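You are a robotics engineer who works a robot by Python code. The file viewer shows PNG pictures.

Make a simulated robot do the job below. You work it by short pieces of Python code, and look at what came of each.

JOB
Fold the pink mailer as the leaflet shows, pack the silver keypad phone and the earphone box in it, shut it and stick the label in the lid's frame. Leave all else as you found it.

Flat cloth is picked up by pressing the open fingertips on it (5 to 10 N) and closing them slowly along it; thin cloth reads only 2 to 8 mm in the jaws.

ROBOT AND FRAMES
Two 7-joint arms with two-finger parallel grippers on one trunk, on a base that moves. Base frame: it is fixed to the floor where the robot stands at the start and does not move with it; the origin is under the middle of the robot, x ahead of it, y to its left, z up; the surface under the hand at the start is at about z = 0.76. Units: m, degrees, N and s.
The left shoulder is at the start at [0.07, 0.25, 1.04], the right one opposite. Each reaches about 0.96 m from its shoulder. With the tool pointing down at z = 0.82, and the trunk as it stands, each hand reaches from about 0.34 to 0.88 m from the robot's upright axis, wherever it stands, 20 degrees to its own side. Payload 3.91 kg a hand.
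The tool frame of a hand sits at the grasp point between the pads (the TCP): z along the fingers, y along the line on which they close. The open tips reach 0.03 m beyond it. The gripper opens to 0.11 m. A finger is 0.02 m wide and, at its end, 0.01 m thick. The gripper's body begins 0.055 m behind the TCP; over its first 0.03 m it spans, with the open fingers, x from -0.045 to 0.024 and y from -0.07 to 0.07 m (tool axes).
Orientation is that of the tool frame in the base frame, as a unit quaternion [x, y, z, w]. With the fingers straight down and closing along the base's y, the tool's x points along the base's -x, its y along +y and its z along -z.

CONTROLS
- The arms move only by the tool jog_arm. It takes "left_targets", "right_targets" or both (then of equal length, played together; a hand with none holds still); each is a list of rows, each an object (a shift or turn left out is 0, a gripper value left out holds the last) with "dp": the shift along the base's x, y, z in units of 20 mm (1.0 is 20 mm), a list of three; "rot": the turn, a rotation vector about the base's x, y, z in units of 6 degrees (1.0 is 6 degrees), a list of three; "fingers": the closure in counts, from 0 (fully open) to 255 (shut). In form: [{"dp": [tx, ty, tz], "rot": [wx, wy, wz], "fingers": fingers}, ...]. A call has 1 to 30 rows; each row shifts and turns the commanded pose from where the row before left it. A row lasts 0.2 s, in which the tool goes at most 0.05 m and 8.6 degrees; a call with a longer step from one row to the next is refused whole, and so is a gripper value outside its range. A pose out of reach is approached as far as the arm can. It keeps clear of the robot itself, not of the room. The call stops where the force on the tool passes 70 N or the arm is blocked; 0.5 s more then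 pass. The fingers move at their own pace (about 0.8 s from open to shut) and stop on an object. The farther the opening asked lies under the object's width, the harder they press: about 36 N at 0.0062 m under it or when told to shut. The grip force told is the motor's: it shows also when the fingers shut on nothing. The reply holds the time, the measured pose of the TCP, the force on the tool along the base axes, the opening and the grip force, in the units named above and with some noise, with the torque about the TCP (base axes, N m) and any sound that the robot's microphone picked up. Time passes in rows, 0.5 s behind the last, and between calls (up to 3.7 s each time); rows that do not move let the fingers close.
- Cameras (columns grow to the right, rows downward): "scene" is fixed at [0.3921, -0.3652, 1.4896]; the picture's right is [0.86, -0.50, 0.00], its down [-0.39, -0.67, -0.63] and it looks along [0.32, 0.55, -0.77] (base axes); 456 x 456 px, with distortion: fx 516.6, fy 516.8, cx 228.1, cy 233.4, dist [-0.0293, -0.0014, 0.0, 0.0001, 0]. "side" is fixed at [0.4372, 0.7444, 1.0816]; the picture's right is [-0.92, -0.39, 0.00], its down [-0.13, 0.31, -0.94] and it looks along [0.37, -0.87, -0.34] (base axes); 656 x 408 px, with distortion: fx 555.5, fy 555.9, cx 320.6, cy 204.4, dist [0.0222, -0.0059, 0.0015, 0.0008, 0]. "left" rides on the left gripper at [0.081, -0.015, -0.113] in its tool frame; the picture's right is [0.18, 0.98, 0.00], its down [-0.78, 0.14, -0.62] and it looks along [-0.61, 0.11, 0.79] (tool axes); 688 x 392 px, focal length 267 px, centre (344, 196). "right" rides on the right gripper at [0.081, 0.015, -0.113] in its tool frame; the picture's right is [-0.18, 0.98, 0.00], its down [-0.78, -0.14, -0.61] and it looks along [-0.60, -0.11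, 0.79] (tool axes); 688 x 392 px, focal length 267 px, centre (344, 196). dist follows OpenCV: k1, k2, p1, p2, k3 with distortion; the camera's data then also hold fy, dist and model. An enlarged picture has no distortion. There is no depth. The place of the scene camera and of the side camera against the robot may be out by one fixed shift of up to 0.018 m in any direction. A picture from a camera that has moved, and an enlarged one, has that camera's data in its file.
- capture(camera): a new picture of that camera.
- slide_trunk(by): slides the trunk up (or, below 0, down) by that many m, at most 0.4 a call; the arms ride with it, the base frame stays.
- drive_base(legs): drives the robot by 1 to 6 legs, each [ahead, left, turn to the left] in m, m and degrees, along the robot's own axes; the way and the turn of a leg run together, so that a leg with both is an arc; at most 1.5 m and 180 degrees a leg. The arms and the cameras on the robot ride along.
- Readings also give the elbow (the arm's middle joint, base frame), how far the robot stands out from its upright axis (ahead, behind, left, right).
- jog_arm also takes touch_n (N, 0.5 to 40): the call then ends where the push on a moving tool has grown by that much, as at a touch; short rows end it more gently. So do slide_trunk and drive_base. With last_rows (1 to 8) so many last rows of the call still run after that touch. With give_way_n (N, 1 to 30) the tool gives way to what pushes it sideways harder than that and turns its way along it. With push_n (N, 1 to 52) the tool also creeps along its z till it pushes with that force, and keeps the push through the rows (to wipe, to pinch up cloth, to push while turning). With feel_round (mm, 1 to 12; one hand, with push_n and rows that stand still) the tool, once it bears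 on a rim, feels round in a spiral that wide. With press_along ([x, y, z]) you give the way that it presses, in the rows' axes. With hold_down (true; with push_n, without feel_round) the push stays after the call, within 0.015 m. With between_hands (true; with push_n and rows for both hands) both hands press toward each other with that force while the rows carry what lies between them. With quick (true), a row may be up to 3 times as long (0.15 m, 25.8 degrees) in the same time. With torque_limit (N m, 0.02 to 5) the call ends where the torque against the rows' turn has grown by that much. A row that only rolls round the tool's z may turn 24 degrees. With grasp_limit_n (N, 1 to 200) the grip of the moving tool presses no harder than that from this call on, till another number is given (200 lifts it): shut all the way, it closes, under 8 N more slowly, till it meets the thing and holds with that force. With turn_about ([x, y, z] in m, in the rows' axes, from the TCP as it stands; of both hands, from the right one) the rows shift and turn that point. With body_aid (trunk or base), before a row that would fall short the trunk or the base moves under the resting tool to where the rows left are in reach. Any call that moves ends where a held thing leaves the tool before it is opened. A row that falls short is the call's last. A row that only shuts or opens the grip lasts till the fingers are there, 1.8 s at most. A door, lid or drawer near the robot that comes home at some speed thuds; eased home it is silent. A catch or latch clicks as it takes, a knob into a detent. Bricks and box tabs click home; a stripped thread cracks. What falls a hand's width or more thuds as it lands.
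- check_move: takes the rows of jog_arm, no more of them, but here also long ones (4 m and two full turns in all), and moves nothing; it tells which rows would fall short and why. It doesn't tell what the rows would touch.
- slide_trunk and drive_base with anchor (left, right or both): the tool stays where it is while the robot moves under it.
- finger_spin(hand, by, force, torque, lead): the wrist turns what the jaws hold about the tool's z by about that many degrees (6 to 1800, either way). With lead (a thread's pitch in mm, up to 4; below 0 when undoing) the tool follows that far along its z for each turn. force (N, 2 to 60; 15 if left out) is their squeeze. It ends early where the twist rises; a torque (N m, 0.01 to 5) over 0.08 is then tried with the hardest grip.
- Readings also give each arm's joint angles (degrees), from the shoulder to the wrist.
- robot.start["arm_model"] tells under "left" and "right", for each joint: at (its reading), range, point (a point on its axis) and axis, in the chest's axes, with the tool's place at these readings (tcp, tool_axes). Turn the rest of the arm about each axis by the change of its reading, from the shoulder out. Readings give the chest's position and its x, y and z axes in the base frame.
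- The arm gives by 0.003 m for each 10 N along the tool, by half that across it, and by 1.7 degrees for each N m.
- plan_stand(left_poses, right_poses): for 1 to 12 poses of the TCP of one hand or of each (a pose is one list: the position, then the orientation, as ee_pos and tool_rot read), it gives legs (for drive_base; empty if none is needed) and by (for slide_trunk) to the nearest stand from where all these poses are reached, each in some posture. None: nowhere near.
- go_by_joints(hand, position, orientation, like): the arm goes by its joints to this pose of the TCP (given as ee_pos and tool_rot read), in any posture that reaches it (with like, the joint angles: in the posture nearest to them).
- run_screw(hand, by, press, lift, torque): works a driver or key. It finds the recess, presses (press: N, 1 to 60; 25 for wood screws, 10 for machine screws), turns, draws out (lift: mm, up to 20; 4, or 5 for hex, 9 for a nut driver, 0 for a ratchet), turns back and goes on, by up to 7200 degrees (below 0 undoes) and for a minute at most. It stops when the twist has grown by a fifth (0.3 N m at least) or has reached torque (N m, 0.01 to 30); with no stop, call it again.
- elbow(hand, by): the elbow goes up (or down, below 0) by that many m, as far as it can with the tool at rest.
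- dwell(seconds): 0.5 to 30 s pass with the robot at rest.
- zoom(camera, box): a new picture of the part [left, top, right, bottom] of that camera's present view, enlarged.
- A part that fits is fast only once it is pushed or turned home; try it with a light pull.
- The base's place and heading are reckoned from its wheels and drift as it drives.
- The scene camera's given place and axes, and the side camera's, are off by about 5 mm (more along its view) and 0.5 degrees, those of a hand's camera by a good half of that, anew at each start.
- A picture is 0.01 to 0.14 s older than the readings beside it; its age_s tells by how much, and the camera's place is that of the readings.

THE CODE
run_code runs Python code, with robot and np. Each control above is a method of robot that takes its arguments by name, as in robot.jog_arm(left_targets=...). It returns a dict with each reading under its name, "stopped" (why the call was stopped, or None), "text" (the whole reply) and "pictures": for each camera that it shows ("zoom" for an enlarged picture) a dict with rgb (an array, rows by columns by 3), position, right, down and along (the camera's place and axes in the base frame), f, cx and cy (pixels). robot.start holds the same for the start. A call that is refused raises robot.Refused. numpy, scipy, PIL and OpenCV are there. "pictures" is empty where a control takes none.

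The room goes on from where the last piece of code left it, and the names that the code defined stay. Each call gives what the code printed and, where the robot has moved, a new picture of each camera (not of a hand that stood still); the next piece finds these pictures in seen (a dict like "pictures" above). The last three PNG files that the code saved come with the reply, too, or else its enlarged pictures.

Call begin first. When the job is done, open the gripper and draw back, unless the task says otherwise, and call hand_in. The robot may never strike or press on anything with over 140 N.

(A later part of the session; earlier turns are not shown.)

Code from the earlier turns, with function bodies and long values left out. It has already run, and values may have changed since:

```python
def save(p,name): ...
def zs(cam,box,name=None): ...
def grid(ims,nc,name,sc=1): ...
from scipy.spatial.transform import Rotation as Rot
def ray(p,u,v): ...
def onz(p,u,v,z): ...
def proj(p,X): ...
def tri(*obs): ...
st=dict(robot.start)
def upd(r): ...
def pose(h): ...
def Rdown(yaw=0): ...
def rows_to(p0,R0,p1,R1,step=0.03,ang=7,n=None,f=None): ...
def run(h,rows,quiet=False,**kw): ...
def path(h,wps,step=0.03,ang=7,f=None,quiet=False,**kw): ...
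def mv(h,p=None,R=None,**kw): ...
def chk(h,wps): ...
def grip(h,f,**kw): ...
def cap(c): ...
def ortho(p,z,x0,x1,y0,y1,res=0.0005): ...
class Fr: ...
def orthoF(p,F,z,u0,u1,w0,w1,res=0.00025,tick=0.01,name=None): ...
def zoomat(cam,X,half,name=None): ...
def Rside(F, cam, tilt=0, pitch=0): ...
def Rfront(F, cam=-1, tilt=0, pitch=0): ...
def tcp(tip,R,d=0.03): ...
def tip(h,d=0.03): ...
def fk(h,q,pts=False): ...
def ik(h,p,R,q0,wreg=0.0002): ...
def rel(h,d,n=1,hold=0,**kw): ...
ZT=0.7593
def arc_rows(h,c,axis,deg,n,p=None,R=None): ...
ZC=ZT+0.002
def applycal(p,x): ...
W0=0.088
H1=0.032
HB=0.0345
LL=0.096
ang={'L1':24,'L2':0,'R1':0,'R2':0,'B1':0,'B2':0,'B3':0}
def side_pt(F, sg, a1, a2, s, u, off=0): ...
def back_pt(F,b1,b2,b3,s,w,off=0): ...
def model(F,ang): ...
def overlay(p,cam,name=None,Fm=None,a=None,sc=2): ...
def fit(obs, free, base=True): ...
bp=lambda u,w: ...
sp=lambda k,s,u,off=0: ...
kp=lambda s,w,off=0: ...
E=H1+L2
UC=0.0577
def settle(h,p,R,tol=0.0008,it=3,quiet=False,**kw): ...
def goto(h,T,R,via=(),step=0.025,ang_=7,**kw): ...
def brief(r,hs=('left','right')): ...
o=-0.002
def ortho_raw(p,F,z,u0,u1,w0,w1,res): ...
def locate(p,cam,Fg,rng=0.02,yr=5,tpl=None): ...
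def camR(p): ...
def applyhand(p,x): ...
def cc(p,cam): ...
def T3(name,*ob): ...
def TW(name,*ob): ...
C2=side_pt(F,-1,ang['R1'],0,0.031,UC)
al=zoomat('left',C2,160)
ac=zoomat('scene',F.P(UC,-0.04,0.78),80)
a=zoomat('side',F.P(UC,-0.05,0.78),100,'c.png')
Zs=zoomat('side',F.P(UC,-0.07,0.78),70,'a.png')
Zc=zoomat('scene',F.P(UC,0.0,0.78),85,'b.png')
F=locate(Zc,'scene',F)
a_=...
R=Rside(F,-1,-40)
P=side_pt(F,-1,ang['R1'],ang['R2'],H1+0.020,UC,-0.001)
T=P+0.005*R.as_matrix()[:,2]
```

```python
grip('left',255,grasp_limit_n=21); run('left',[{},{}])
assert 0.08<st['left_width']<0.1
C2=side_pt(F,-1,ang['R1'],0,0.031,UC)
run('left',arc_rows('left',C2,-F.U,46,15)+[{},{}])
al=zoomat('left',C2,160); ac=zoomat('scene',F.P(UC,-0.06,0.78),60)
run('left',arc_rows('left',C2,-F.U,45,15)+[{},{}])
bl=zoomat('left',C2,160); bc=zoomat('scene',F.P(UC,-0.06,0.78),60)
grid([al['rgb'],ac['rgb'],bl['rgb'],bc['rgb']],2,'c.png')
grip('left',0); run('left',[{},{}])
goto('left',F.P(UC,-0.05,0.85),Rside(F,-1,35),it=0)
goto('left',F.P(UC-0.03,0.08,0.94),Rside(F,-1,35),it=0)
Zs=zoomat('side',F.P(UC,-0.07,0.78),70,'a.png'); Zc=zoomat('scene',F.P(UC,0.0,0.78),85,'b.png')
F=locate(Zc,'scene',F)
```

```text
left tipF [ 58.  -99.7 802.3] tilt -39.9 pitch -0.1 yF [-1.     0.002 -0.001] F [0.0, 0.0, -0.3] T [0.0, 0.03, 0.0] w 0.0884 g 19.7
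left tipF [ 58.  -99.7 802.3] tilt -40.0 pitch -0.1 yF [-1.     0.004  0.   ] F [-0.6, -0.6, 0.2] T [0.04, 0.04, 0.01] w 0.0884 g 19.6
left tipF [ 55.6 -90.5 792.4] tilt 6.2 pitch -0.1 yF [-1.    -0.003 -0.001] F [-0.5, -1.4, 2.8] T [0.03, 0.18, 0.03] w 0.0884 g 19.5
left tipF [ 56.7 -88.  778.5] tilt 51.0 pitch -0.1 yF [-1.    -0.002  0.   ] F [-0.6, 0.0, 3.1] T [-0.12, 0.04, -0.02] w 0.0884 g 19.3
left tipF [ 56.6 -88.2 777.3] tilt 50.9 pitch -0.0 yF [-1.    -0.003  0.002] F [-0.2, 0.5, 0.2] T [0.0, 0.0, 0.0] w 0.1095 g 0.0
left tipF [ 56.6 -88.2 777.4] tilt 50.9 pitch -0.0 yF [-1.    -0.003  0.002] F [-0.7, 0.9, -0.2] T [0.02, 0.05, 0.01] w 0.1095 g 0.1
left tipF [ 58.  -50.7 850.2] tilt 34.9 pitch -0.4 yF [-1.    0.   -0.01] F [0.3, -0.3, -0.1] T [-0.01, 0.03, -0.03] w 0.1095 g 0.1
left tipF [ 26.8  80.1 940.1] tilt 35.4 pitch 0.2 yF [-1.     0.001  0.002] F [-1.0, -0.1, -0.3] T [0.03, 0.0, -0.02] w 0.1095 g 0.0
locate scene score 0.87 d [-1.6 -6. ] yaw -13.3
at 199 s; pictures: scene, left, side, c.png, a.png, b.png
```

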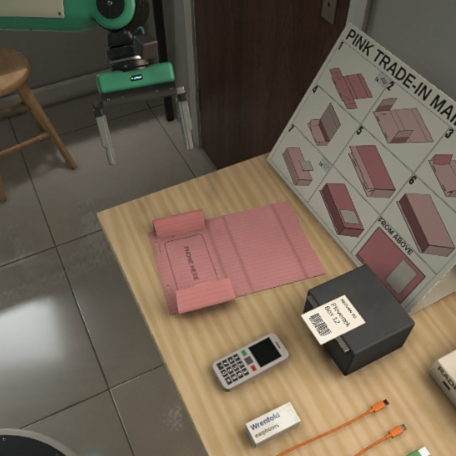

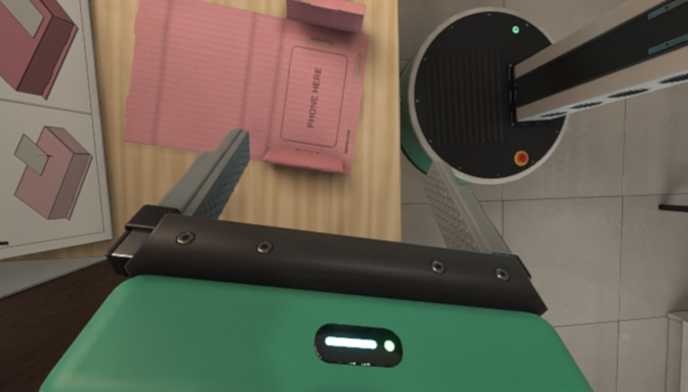

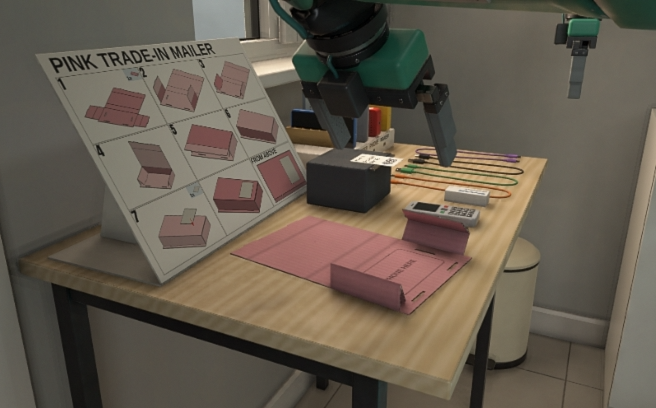

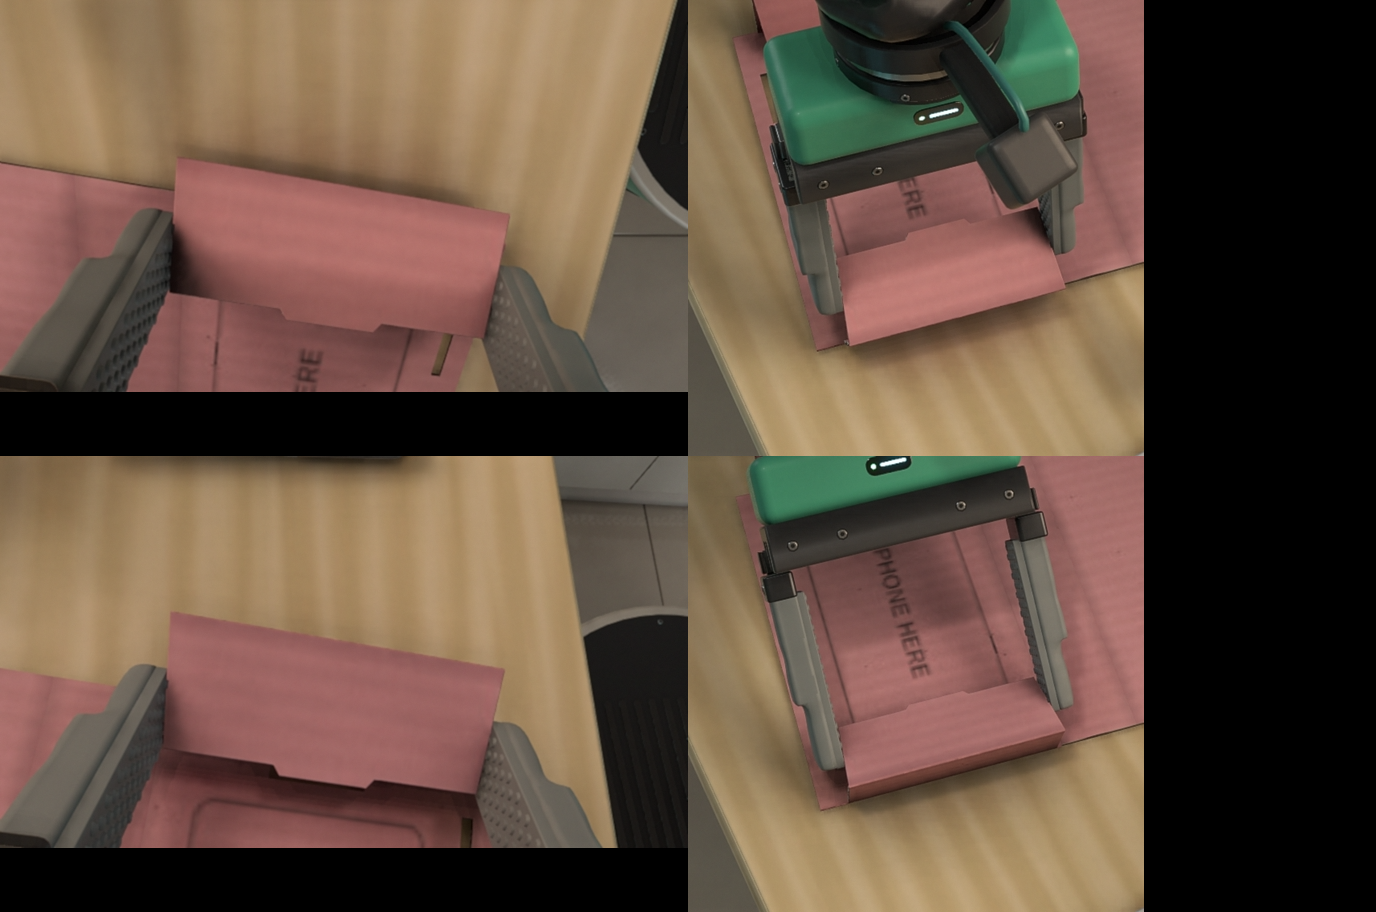

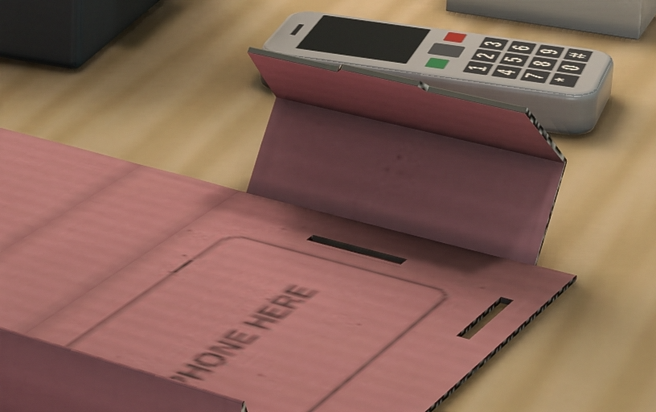

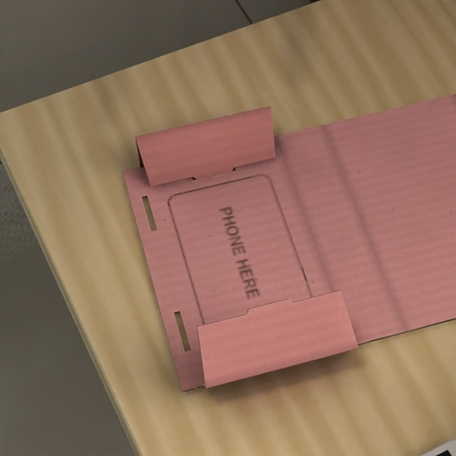

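```python
ang['R2']=90
Fm,a_=fit([(Zs,'side',sp('R',E,.1008),248,52),(Zs,'side',sp('R',H1,.1035),276,97),(Zs,'side',sp('R',H1,.012),562,162),(Zs,'side',sp('R',E,.0148),525,112),(Zc,'scene',sp('R',E,.1008,o),342,291),(Zc,'scene',sp('R',E,.0148,o),198,327),(Zc,'scene',sp('R',H1,.012,o),206,387),(Zc,'scene',sp('R',H1,.1035,o),358,346)],['R1','R2'],base=False)
ang.update(a_)
goto('left',F.P(UC,-0.09,0.88),Rside(F,-1,-10),it=0,step=0.03,ang_=8)
R=Rside(F,-1,-42); P=side_pt(F,-1,ang['R1'],ang['R2'],H1+0.019,UC,-0.001); T=P+0.004*R.as_matrix()[:,2]
goto('left',T-0.035*R.as_matrix()[:,2],R,it=0)
goto('left',T,R); print(st['left_joint angles'],st['left_elbow'])
grip('left',255,grasp_limit_n=22); run('left',[{},{}])
assert 0.08<st['left_width']<0.1
C2=side_pt(F,-1,ang['R1']+2,0,0.031,UC); C1=F.P(UC,-W0,ZC)
run('left',arc_rows('left',C2,-F.U,55,18)+[{},{},{}])
c=zoomat('side',F.P(UC,-0.08,0.775),55,'a.png'); cl=zoomat('left',C1,140,'b.png'); cs=zoomat('scene',C1,50,'c.png')
```

```text
fit du,dw,dyaw [-0.0002  0.0003 -0.    ] {'R1': np.float64(57.2), 'R2': np.float64(82.8)} res 4.1
left tipF [ 60.7 -89.4 879.2] tilt -10.3 pitch 0.3 yF [-1.    -0.008  0.003] F [-0.5, -0.3, 0.5] T [-0.01, 0.02, 0.0] w 0.1095 g 0.1
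left tipF [  57.1 -111.2  823.6] tilt -42.1 pitch 0.1 yF [-1.     0.001  0.003] F [0.1, 0.3, 0.6] T [0.01, 0.0, 0.03] w 0.1095 g 0.1
left tipF [ 57.6 -88.3 797.8] tilt -42.1 pitch 0.1 yF [-1.     0.002  0.004] F [-0.2, -0.6, 0.0] T [0.0, -0.05, -0.02] w 0.1095 g 0.0
[75.0, 0.3, -108.3, 74.9, 62.7, -107.4, 156.1] [0.4557, 0.232, 1.1002]
left tipF [ 57.9 -87.9 798.2] tilt -42.1 pitch 0.2 yF [-1.     0.003  0.007] F [0.1, 0.0, -0.1] T [0.02, 0.04, 0.04] w 0.0889 g 20.4
left tipF [ 57.8 -87.9 798.3] tilt -42.1 pitch -0.0 yF [-1.     0.006  0.005] F [0.3, -0.7, 0.5] T [0.02, 0.01, -0.01] w 0.0889 g 19.7
left tipF [ 59.9 -86.2 782.7] tilt 12.6 pitch 0.2 yF [-1.     0.002  0.003] F [-0.3, -0.5, 1.8] T [-0.04, 0.16, 0.03] w 0.0889 g 19.9
at 210 s; pictures: scene, left, side, a.png, b.png, c.png
```

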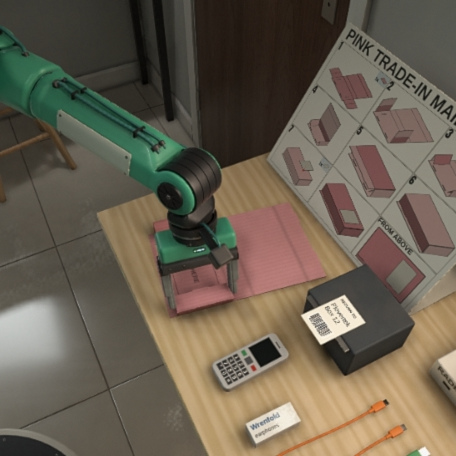

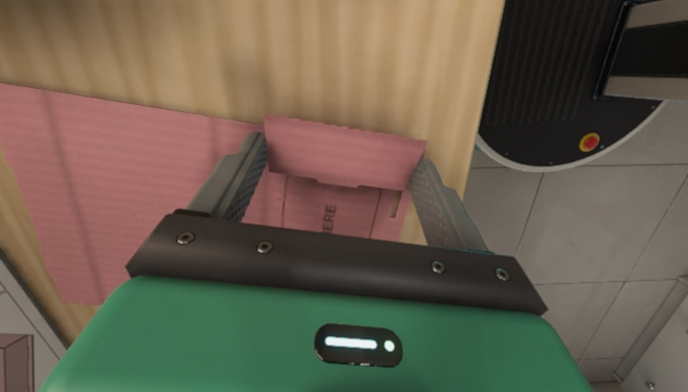

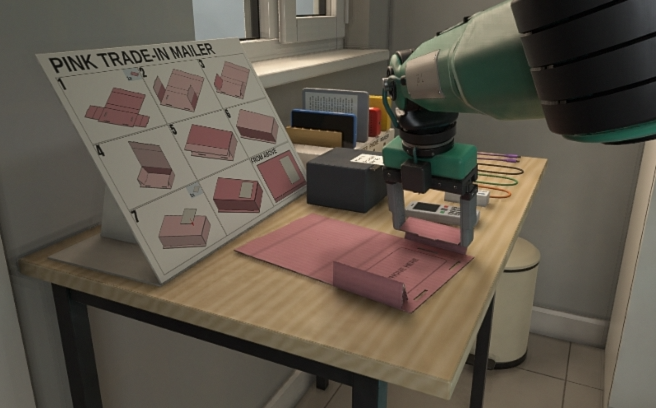

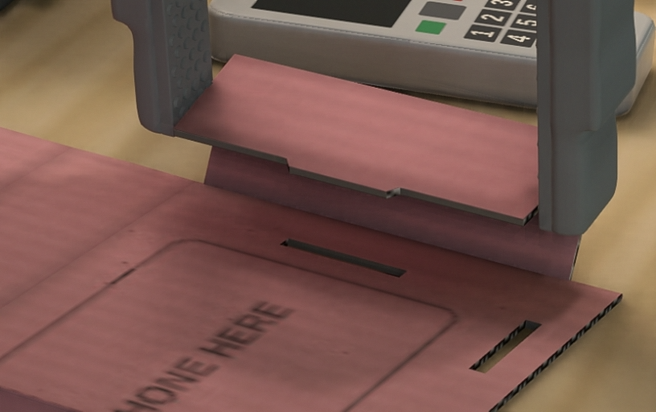

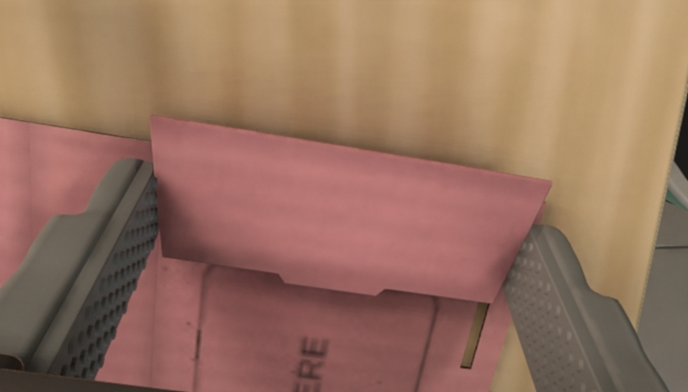

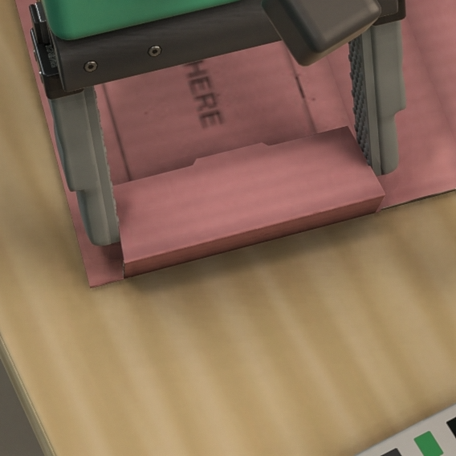

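```python
x1=T3('c2 back',(c,'side',233,55),(cl,'left',151,116),(cs,'scene',384,194))
x2=T3('c2 front',(cl,'left',551,181),(cs,'scene',123,265))
x3=T3('tip back',(c,'side',173,130),(cl,'left',162,256),(cs,'scene',348,127))
x4=T3('tip front',(c,'side',524,217),(cl,'left',496,303))
x5=T3('FR',(c,'side',622,294),(cs,'scene',89,286))
x6=T3('slot f',(c,'side',471,369),(cl,'left',472,369))
Fb=locate(zoomat('scene',F.P(UC,0.0,0.78),85),'scene',F)
```

```text
c2 back [ 102.1 -107.4   29.8] [0.0008, 0.0023, 0.0022]
c2 front [  10.4 -107.7   29.5] [0.0017, 0.0017]
tip back [ 99.6 -72.6  22.3] [0.0004, 0.0022, 0.0022]
tip front [ 13.8 -73.5  21.4] [0.0005, 0.0005]
FR [ -2.2 -93.1  -0.2] [0.0001, 0.0001]
slot f [  8.6 -40.7  -0.6] [0.0019, 0.0019]
locate scene score 0.16 d [-0.5 -4. ] yaw -14.3
at 210 s; pictures: 378_zoom.png
```

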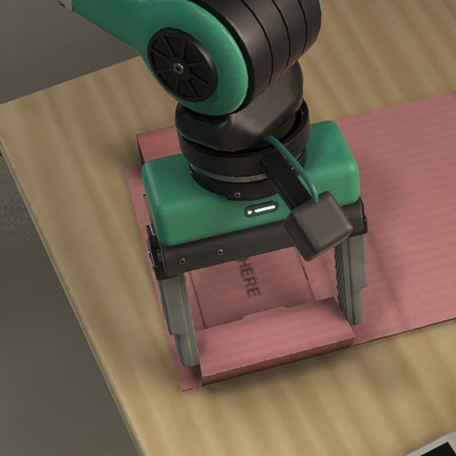

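```python
C2=F.P(UC,-0.1065,ZC+0.0278); C1=F.P(UC,-0.093,ZC)
def keep(fmin=3.0,fmax=7):
    for i in range(4):
        f=st['left_contact_force'][2]
        if f<fmin: rel('left',[0,0,-0.0008],hold=3)
        elif f>fmax: rel('left',[0,0,0.0008],hold=3)
        else: break
keep()
run('left',arc_rows('left',C2,-F.U,18,8)+[{},{},{}]); keep()
run('left',arc_rows('left',C1,-F.U,10,6)+[{},{},{}]); keep()
run('left',arc_rows('left',C1,-F.U,8,5)+[{},{},{}]); keep()
c=zoomat('side',F.P(UC,-0.08,0.775),55,'a.png'); cl=zoomat('left',C1,140,'b.png'); cs=zoomat('scene',C1,50,'c.png')
```

```text
left tipF [ 59.9 -86.7 782.2] tilt 12.7 pitch 0.2 yF [-1.     0.002  0.004] F [-0.6, -0.6, 2.6] T [-0.05, 0.23, 0.04] w 0.0889 g 20.0
left tipF [ 56.9 -86.7 781.2] tilt 12.8 pitch 0.3 yF [-1.    -0.     0.005] F [0.0, -2.1, 4.2] T [-0.04, 0.27, 0.08] w 0.0889 g 19.8
left tipF [ 58.1 -90.9 774.8] tilt 31.0 pitch 0.2 yF [-1.    -0.001  0.005] F [0.0, -1.5, 3.4] T [-0.06, 0.2, 0.04] w 0.0889 g 20.1
left tipF [ 58.6 -86.4 773.8] tilt 40.8 pitch 0.1 yF [-1.    -0.     0.001] F [-0.3, -0.5, 3.4] T [-0.07, 0.16, 0.04] w 0.0889 g 20.6
left tipF [ 57.1 -85.4 772.8] tilt 48.7 pitch 0.2 yF [-1.     0.003  0.001] F [-0.8, -0.8, -0.2] T [0.04, 0.13, -0.04] w 0.0889 g 20.0
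left tipF [ 57.1 -85.8 772.6] tilt 49.0 pitch 0.2 yF [-1.     0.001  0.003] F [-0.3, -0.2, 2.6] T [-0.05, 0.14, 0.02] w 0.0889 g 19.7
left tipF [ 58.3 -87.5 772.9] tilt 49.0 pitch 0.1 yF [-1.    -0.001  0.004] F [-0.2, -0.7, 4.7] T [-0.1, 0.28, 0.02] w 0.0889 g 20.0
at 220 s; pictures: scene, left, side, a.png, b.png, c.png
```

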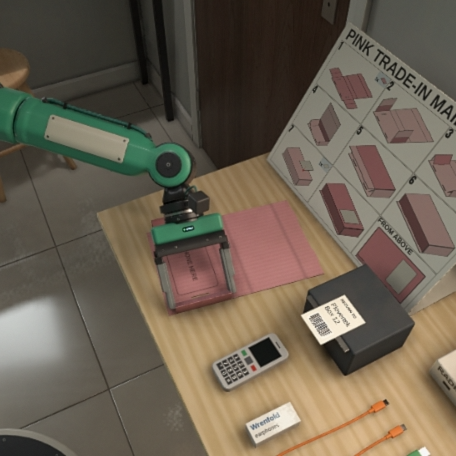

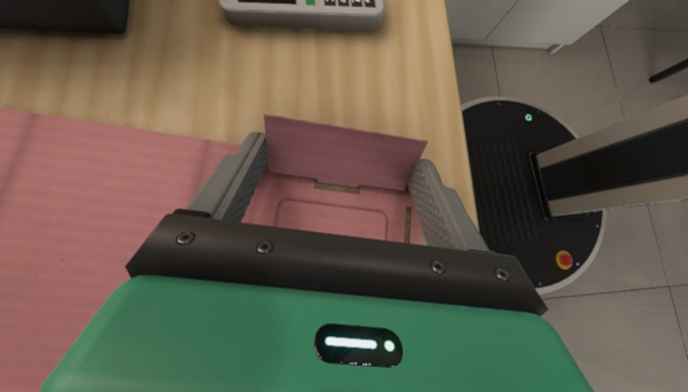

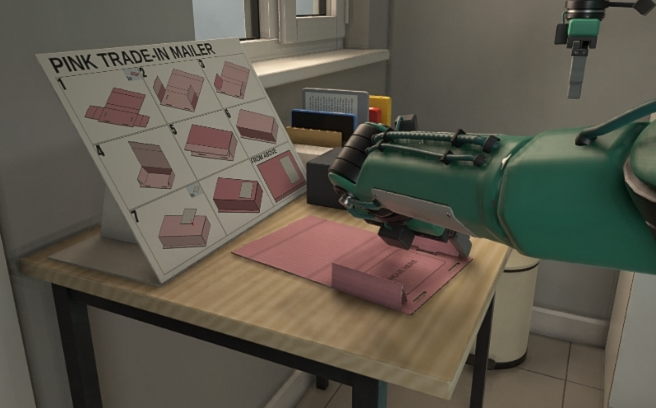

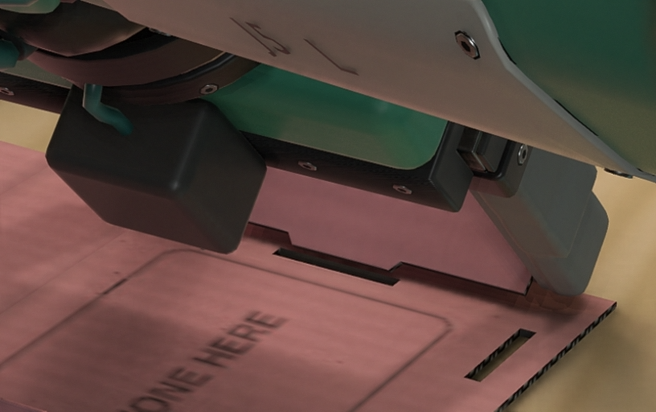

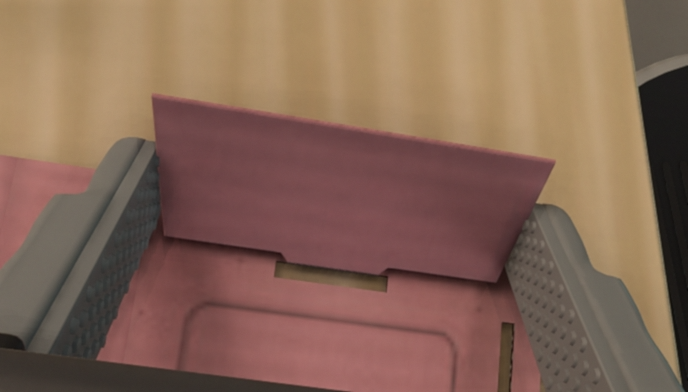

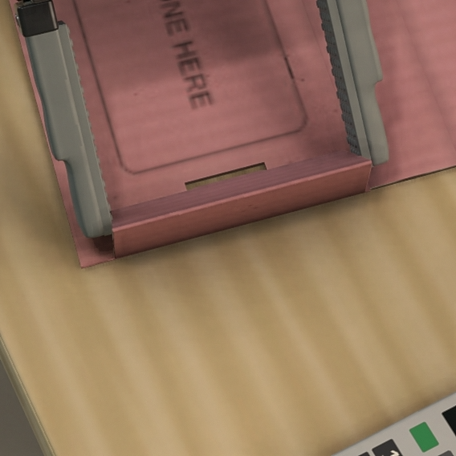

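```python
T3('tab back',(c,'side',291,243),(cl,'left',286,263))
T3('tab front',(c,'side',390,270),(cl,'left',381,275))
T3('slot back inner',(c,'side',273,254),(cl,'left',274,277),(cs,'scene',264,163))
T3('slot front inner',(c,'side',393,285),(cl,'left',386,292),(cs,'scene',185,182))
T3('c2 back',(cl,'left',153,96),(cs,'scene',370,162));T3('c2 front',(cl,'left',555,162),(cs,'scene',112,226));
T3('FR',(c,'side',617,303),(cs,'scene',79,266));
```

```text
tab back [ 69.4 -75.2   0.2] [0.0002, 0.0002]
tab front [ 44.5 -75.3   0.1] [0.0006, 0.0006]
slot back inner [ 70.7 -68.9   0.9] [0.0014, 0.0023, 0.0019]
slot front inner [ 41.4 -68.8   1. ] [0.0014, 0.0024, 0.0021]
c2 back [100.7 -98.5  35.1] [0.0009, 0.0009]
c2 front [ 11.  -98.1  34.6] [0.0016, 0.0016]
FR [ -2.9 -88.2  -0.3] [0.0, 0.0]
at 220 s; pictures: none, as the robot has not moved
```

```python
C1=F.P(UC,-0.091,ZC)
ims=[]
r=rel('left',0.003*F.W,n=3,hold=3)
ims.append(zoomat('left',C1,120)['rgb']); ims.append(zoomat('side',F.P(UC,-0.07,0.77),45)['rgb'])
if 'click' not in r['text']:
    r=run('left',arc_rows('left',C1,-F.U,3,3)+[{},{},{}])
    ims.append(zoomat('left',C1,120)['rgb']); ims.append(zoomat('side',F.P(UC,-0.07,0.77),45)['rgb'])
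grid(ims,2,'a.png')
```

```text
left tipF [ 57.4 -85.4 773.7] tilt 49.1 pitch 0.2 yF [-1.    -0.001  0.005] F [-2.2, -0.6, 6.4] T [-0.12, 0.25, 0.01] w 0.0889 g 20.4
left tipF [ 58.9 -82.3 771.9] tilt 51.8 pitch -0.2 yF [-1.    -0.005  0.001] F [-1.7, -1.0, 5.9] T [-0.11, 0.22, 0.01] w 0.0889 g 20.1
at 223 s; pictures: scene, left, side, a.png
```

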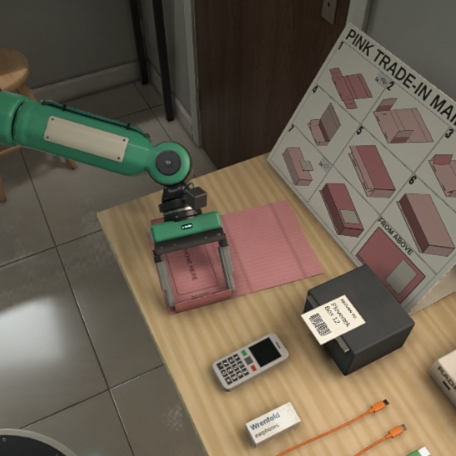

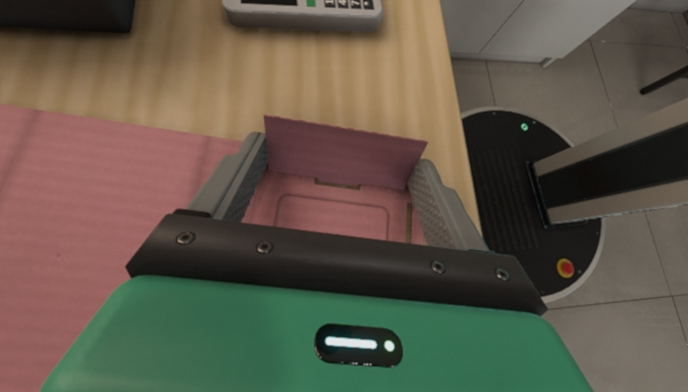

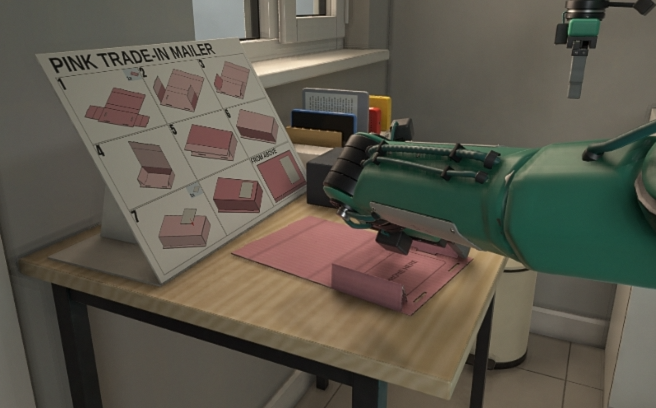

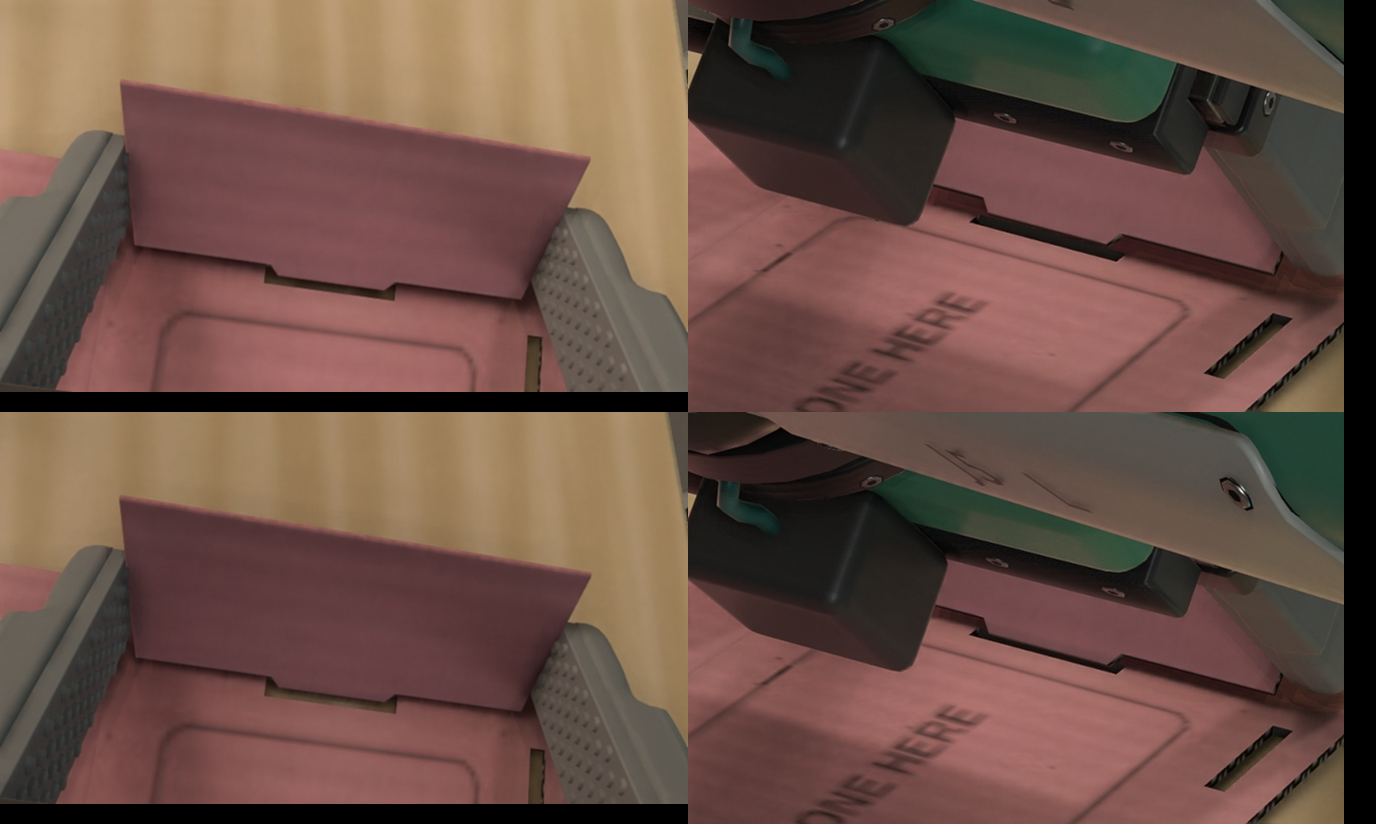

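```python
ims=[]
for i in range(3):
    rows=arc_rows('left',C1,-F.U,2.4,3)
    for q in rows: q['dp']=(np.array(q['dp'])+0.0002*F.W/0.02).tolist()
    r=run('left',rows+[{},{},{}])
    ims.append(zoomat('left',C1,120)['rgb']); ims.append(zoomat('side',F.P(UC,-0.07,0.77),45)['rgb'])
    if 'click' in r['text'] or st['left_contact_force'][2]>12: break
grid(ims,2,'a.png')
```

```text
left tipF [ 57.7 -81.8 771.2] tilt 54.5 pitch -0.1 yF [-1.    -0.002  0.001] F [-1.0, -1.2, 6.3] T [-0.18, 0.19, -0.01] w 0.0889 g 20.1
  >> ['heard: click']
at 224 s; pictures: scene, side, a.png
```

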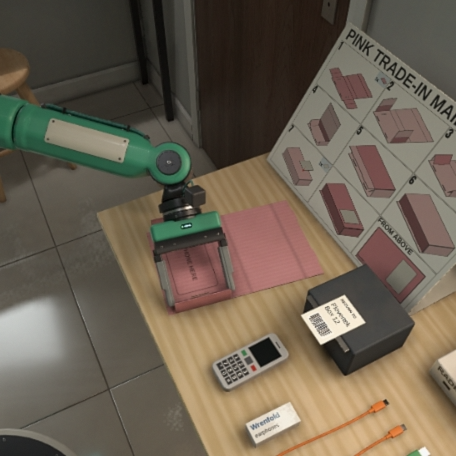

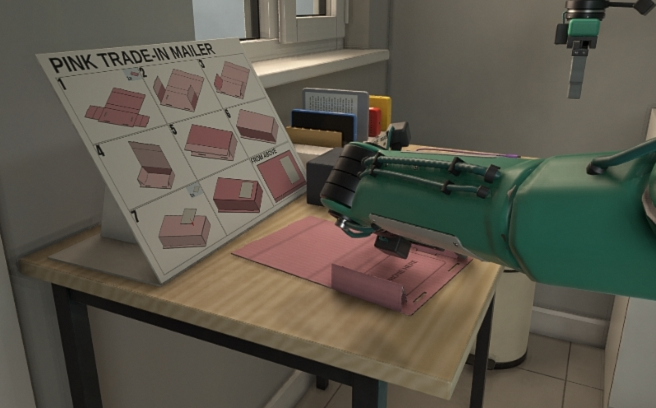

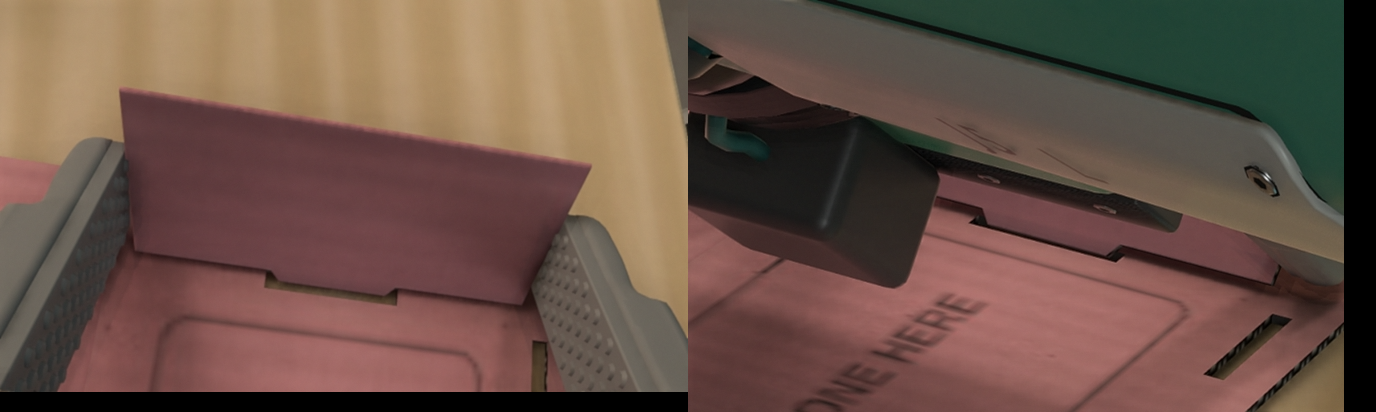

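```python
rows=arc_rows('left',C1,-F.U,1.5,2)
for q in rows: q['dp']=(np.array(q['dp'])+0.0004*F.W/0.02).tolist()
run('left',rows+[{},{}])
grip('left',0); run('left',[{},{}])
goto('left',F.P(UC,-0.05,0.85),Rside(F,-1,40),it=0)
goto('left',F.P(UC-0.03,0.08,0.94),Rside(F,-1,30),it=0)
Zs=zoomat('side',F.P(UC,0.0,0.78),95,'a.png'); Zc=zoomat('scene',F.P(UC,0.0,0.78),75,'b.png')
F=locate(Zc,'scene',F)
```

```text
left tipF [ 57.8 -82.  771.6] tilt 55.8 pitch -0.1 yF [-1.    -0.003  0.002] F [0.2, -3.6, 6.3] T [-0.16, 0.2, 0.08] w 0.0889 g 19.8
left tipF [ 58.1 -81.  772.5] tilt 55.7 pitch 0.0 yF [-1.    -0.001  0.003] F [0.7, -0.4, -0.4] T [0.01, 0.0, 0.03] w 0.11 g 0.1
left tipF [ 58.1 -81.3 772.6] tilt 55.7 pitch 0.0 yF [-1.    -0.001  0.003] F [-0.3, 0.1, -0.2] T [0.02, 0.01, 0.0] w 0.11 g 0.1
left tipF [ 57.3 -49.  848.6] tilt 39.8 pitch -0.3 yF [-1.    -0.001 -0.007] F [-0.6, -0.3, -0.3] T [-0.01, -0.01, 0.05] w 0.11 g 0.0
left tipF [ 27.5  80.2 940.5] tilt 30.0 pitch 0.4 yF [-1.     0.003  0.006] F [0.4, 0.6, 0.7] T [-0.03, 0.02, 0.03] w 0.11 g 0.0
locate scene score 0.95 d [-2.4  1.2] yaw -13.3
at 229 s; pictures: scene, left, side, a.png, b.png
```

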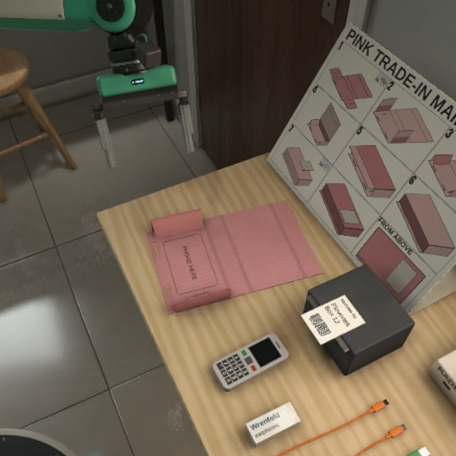

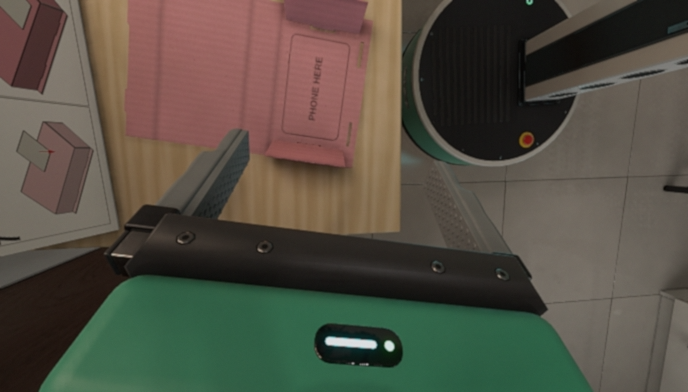

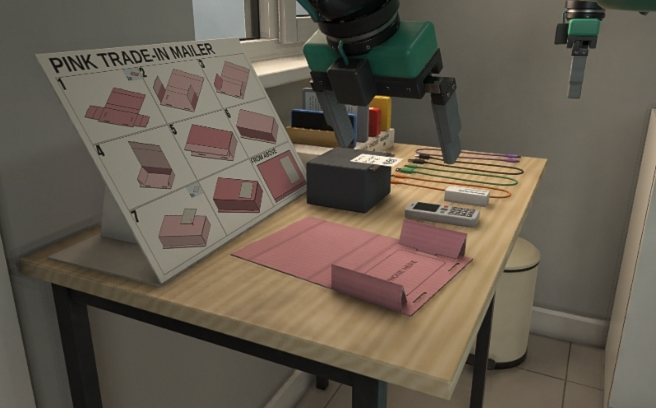

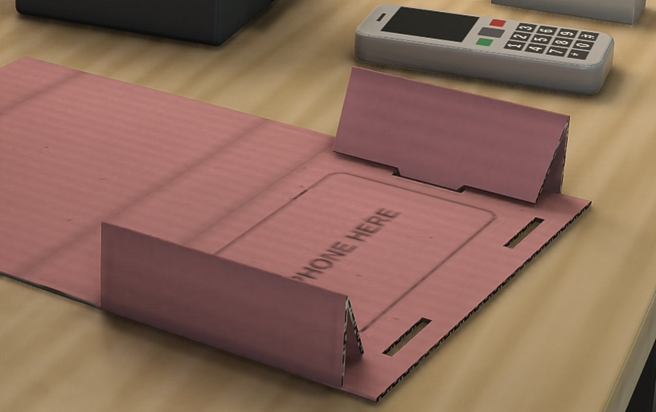

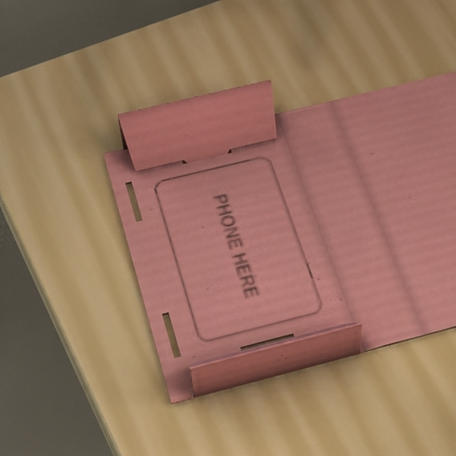

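```python
ang['R1']=93; ang['R2']=146; ang['L1']=93; ang['L2']=146
sc=cc(cap('scene'),'scene'); sd=cc(cap('side'),'side')
Wd=Fr([0,0],0)
a=orthoF(sc,Wd,ZT,0.45,1.05,-0.2,0.4,res=0.0008,tick=0.05)
b=orthoF(sd,Wd,ZT,0.45,1.05,-0.2,0.4,res=0.0008,tick=0.05)
grid([a,b],2,'a.png')
```

```text
at 229 s; pictures: a.png
```

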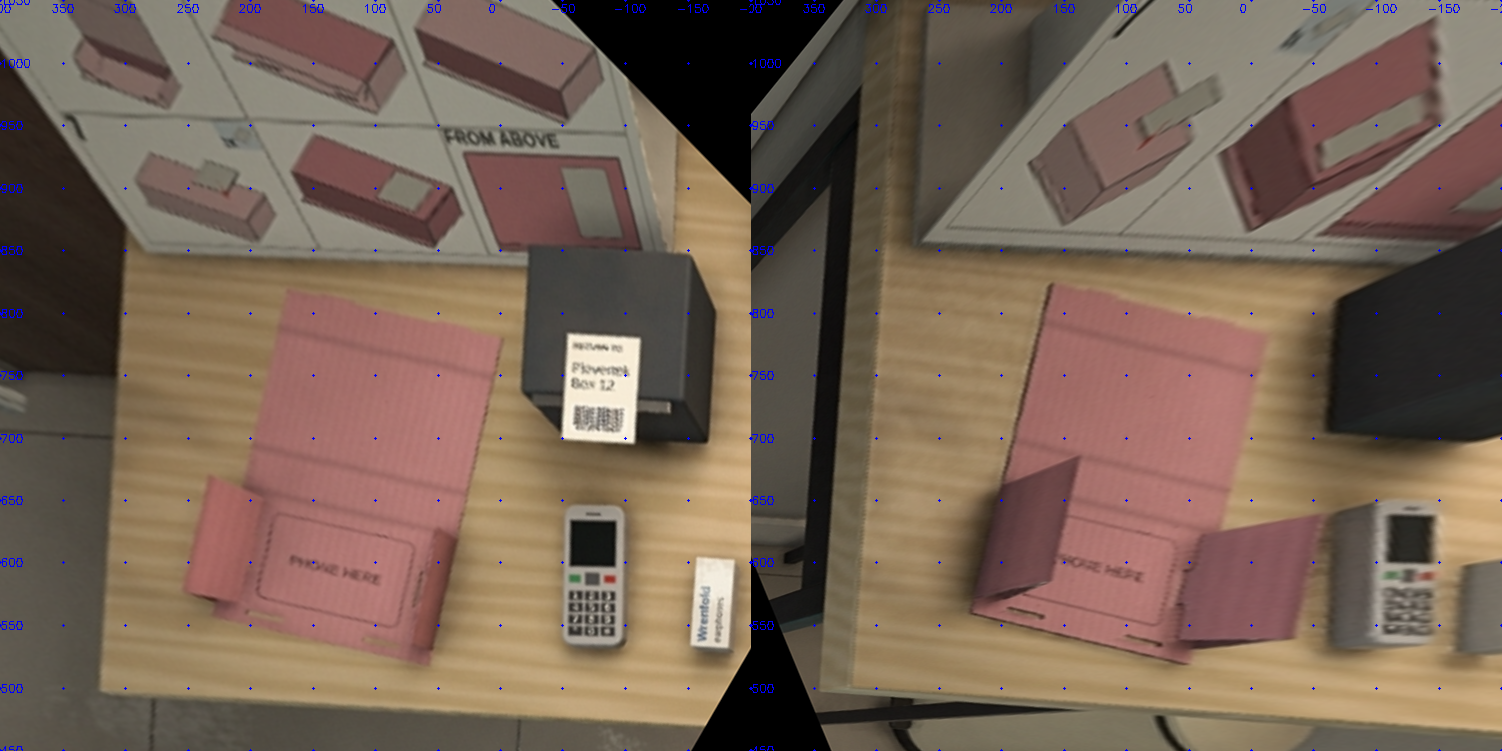

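```python
G=Fr([0.498,0.319],-3.1)
FT=Fr(G.P(0.025,0.024-0.088,0),-3.1)
def Rlev(F,a,yaw=0,flip=False):
    # tool along -W, its x along the panel direction at absolute angle a
    z=-F.W; x=np.cos(np.radians(a))*F.U+np.sin(np.radians(a))*F.Z
    if flip: x=-x
    R=Rot.from_matrix(np.array([x,np.cross(z,x),z]).T)
    return R
q=np.array(st['left_joint angles'])
print(q)
for flip in (False,True):
  q0=np.array([50,60,-60,70,100,-70,0.])
  for a in (0,45,90,135):
    R=Rlev(FT,a,flip=flip); T=back_pt(FT,0,0,a,HB+LL+0.022,0.07)
    q0,e=ik('left',tcp(T,R),R,q0); print(flip,a,q0.round(0),round(e,4),fk('left',q0,True)[2][3])
```

```text
[ 67.9  51.1 -70.3  95.3 103.3 -79.6 116.3]
False 0 [  59.   22. -113.    6.   21.   79.  -34.] 0.5889 [0.3921 0.3799 1.0102]
False 45 [  60.   22. -108.    6.   16.   82.  -78.] 0.5294 [0.3936 0.3826 1.0145]
False 90 [  59.   23. -100.    6.    9.   86. -122.] 0.4578 [0.3921 0.3859 1.0142]
False 135 [  58.   23.  -94.    6.    2.   89. -168.] 0.4161 [0.3882 0.3878 1.0092]
True 0 [ 56.  21. -38.   6. 127. -80. -30.] 0.5882 [0.3921 0.3799 1.0101]
True 45 [ 56.  21. -35.   6. 123. -83. -74.] 0.5284 [0.3936 0.3826 1.0145]
True 90 [  56.   21.  -29.    6.  118.  -88. -119.] 0.4566 [0.392  0.3859 1.0141]
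True 135 [  55.   21.  -25.    6.  114.  -90. -165.] 0.4149 [0.3881 0.3879 1.0091]
at 229 s; pictures: none, as the robot has not moved
```

```python
for sh in ([0.10,0.05,-0.1],[0.12,0.08,-0.15],[0.14,0.08,-0.1]):
  print('shift',sh)
  for flip in (False,True):
    q0=np.array([50,45,-70,60,90,-80,60.])
    for a,s_,b in ((0,HB+LL+0.022,(0,0,0)),(135,HB+LL+0.022,(0,0,135)),(0,0.02,(0,0,0)),(90,0.02,(90,0,0))):
        R=Rlev(FT,a,flip=flip); T=back_pt(FT,*b,s_,0.07)
        q0,e=ik('left',tcp(T,R)-sh,R,q0); print('  ',flip,a,q0.round(0),round(e,4),fk('left',q0,True)[2][3]+sh)
```

```text
shift [0.1, 0.05, -0.1]
   False 0 [ 50.  30. -50.  33. 145. -97. 161.] 0.0003 [0.4496 0.4889 0.8938]
   False 135 [ 38.  32. -28.  51. 131. -95.  36.] 0.0003 [0.3932 0.5067 0.8491]
   False 0 [ 34.  52. -55.  72. 158. -79. 159.] 0.0003 [0.3255 0.6057 0.9026]
   False 90 [ 22.  49. -34.  79. 146. -81.  78.] 0.0002 [0.2854 0.5969 0.8667]
   True 0 [  47.   27.  -31.   33.  129. -100.  -16.] 0.0004 [0.445  0.4702 0.8734]
   True 135 [  35.   27.  -13.   51.  118. -100. -140.] 0.0003 [0.3928 0.4758 0.827 ]
   True 0 [ 26.  47. -38.  72. 146. -83. -14.] 0.0003 [0.3083 0.5846 0.8639]
   True 90 [ 16.  41. -18.  79. 134. -87. -94.] 0.0002 [0.2736 0.5605 0.8234]
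shift [0.12, 0.08, -0.15]
   False 0 [ 50.  40. -59.  55. 156. -83. 165.] 0.0002 [0.4399 0.5739 0.8634]
   False 135 [ 35.  38. -32.  67. 137. -85.  43.] 0.0003 [0.3884 0.5689 0.8066]
   False 0 [ 37.  58. -60.  85. 162. -70. 160.] 0.0003 [0.3352 0.6609 0.8865]
   False 90 [ 22.  56. -37.  91. 151. -72.  81.] 0.0002 [0.2953 0.6531 0.8475]
   True 0 [ 40.  31. -28.  55. 130. -91.  -4.] 0.0002 [0.4251 0.5281 0.8029]
   True 135 [  30.   26.   -8.   67.  117.  -96. -129.] 0.0003 [0.3868 0.5036 0.757 ]
   True 0 [ 23.  50. -35.  85. 146. -76.  -8.] 0.0003 [0.3077 0.6302 0.8219]
   True 90 [ 13.  42. -14.  91. 133. -82. -86.] 0.0002 [0.2748 0.5933 0.7699]
shift [0.14, 0.08, -0.1]
   False 0 [ 46.  39. -59.  53. 155. -84. 161.] 0.0002 [0.4485 0.5669 0.8918]
   False 135 [ 31.  37. -32.  65. 137. -86.  37.] 0.0003 [0.3922 0.5639 0.8403]
   False 0 [ 33.  56. -60.  82. 162. -71. 155.] 0.0003 [0.346  0.654  0.9172]
   False 90 [ 18.  54. -38.  88. 150. -73.  75.] 0.0002 [0.3015 0.6466 0.8819]
   True 0 [ 36.  30. -28.  53. 130. -92.  -9.] 0.0002 [0.4307 0.5237 0.8372]
   True 135 [  26.   26.   -9.   65.  117.  -96. -135.] 0.0003 [0.3867 0.5027 0.7944]
   True 0 [ 19.  49. -35.  82. 145. -77. -13.] 0.0003 [0.3136 0.623  0.8568]
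   True 90 [  9.  41. -15.  88. 132. -83. -92.] 0.0002 [0.2752 0.5887 0.8108]
at 229 s; pictures: none, as the robot has not moved
```

```python
goto('left',F.P(0.03,0.1,0.92),Rfront(F),it=0,step=0.03,ang_=8)
R=Rside(F,1,0)
goto('left',F.P(UC,0.088,0.83),R,it=0,step=0.03,ang_=8)
goto('left',F.P(UC,0.088,ZC+0.010),R)
grip('left',255,grasp_limit_n=20); run('left',[{},{}])
assert 0.085<st['left_width']<0.1
def carry(h,Fa,Fb,lift=0.001,step=0.012,ang_=2):
    p,R=pose(h); loc=Fa.inv(p); p1=Fb.P(*loc); R1=Rot.from_euler('z',Fb.yaw-Fa.yaw,degrees=True)*R
    up=np.array([0,0,lift])
    path(h,[(p+up,R),(p1+up,R1),(p1,R1)],step=step,ang=ang_,quiet=True); settle(h,p1,R1,it=2)
carry('left',F,FT)
zoomat('side',FT.P(0.13,0.03,0.77),150,'a.png');
```

```text
left tipF [ 29.2 100.2 918.1] tilt 0.0 pitch 0.2 yF [ 0.002  1.    -0.   ] F [1.2, -0.2, -0.4] T [0.02, -0.03, 0.01] w 0.11 g 0.1
left tipF [ 59.7  88.9 829.1] tilt 0.3 pitch 0.1 yF [ 1.    -0.006 -0.001] F [-0.6, -0.8, 0.3] T [-0.01, -0.03, -0.01] w 0.11 g 0.1
left tipF [ 58.6  87.4 772.7] tilt -0.3 pitch 0.4 yF [ 1.     0.004 -0.006] F [0.3, 0.4, -0.1] T [0.0, -0.03, -0.01] w 0.11 g 0.1
left tipF [ 59.1  87.7 773. ] tilt -0.1 pitch 0.1 yF [ 1.     0.004 -0.002] F [0.0, 1.1, 1.3] T [-0.02, -0.06, 0.03] w 0.0917 g 17.6
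left tipF [ 59.1  87.7 773. ] tilt -0.2 pitch 0.1 yF [ 1.     0.004 -0.002] F [0.4, 0.3, 1.0] T [-0.04, -0.03, -0.02] w 0.0917 g 17.5
left tipF [ -2.7 200.  771.7] tilt -0.3 pitch -0.0 yF [0.983 0.184 0.001] F [-0.3, 0.6, -0.3] T [0.04, 0.0, -0.03] w 0.0917 g 17.5
at 245 s; pictures: scene, left, side, a.png
```

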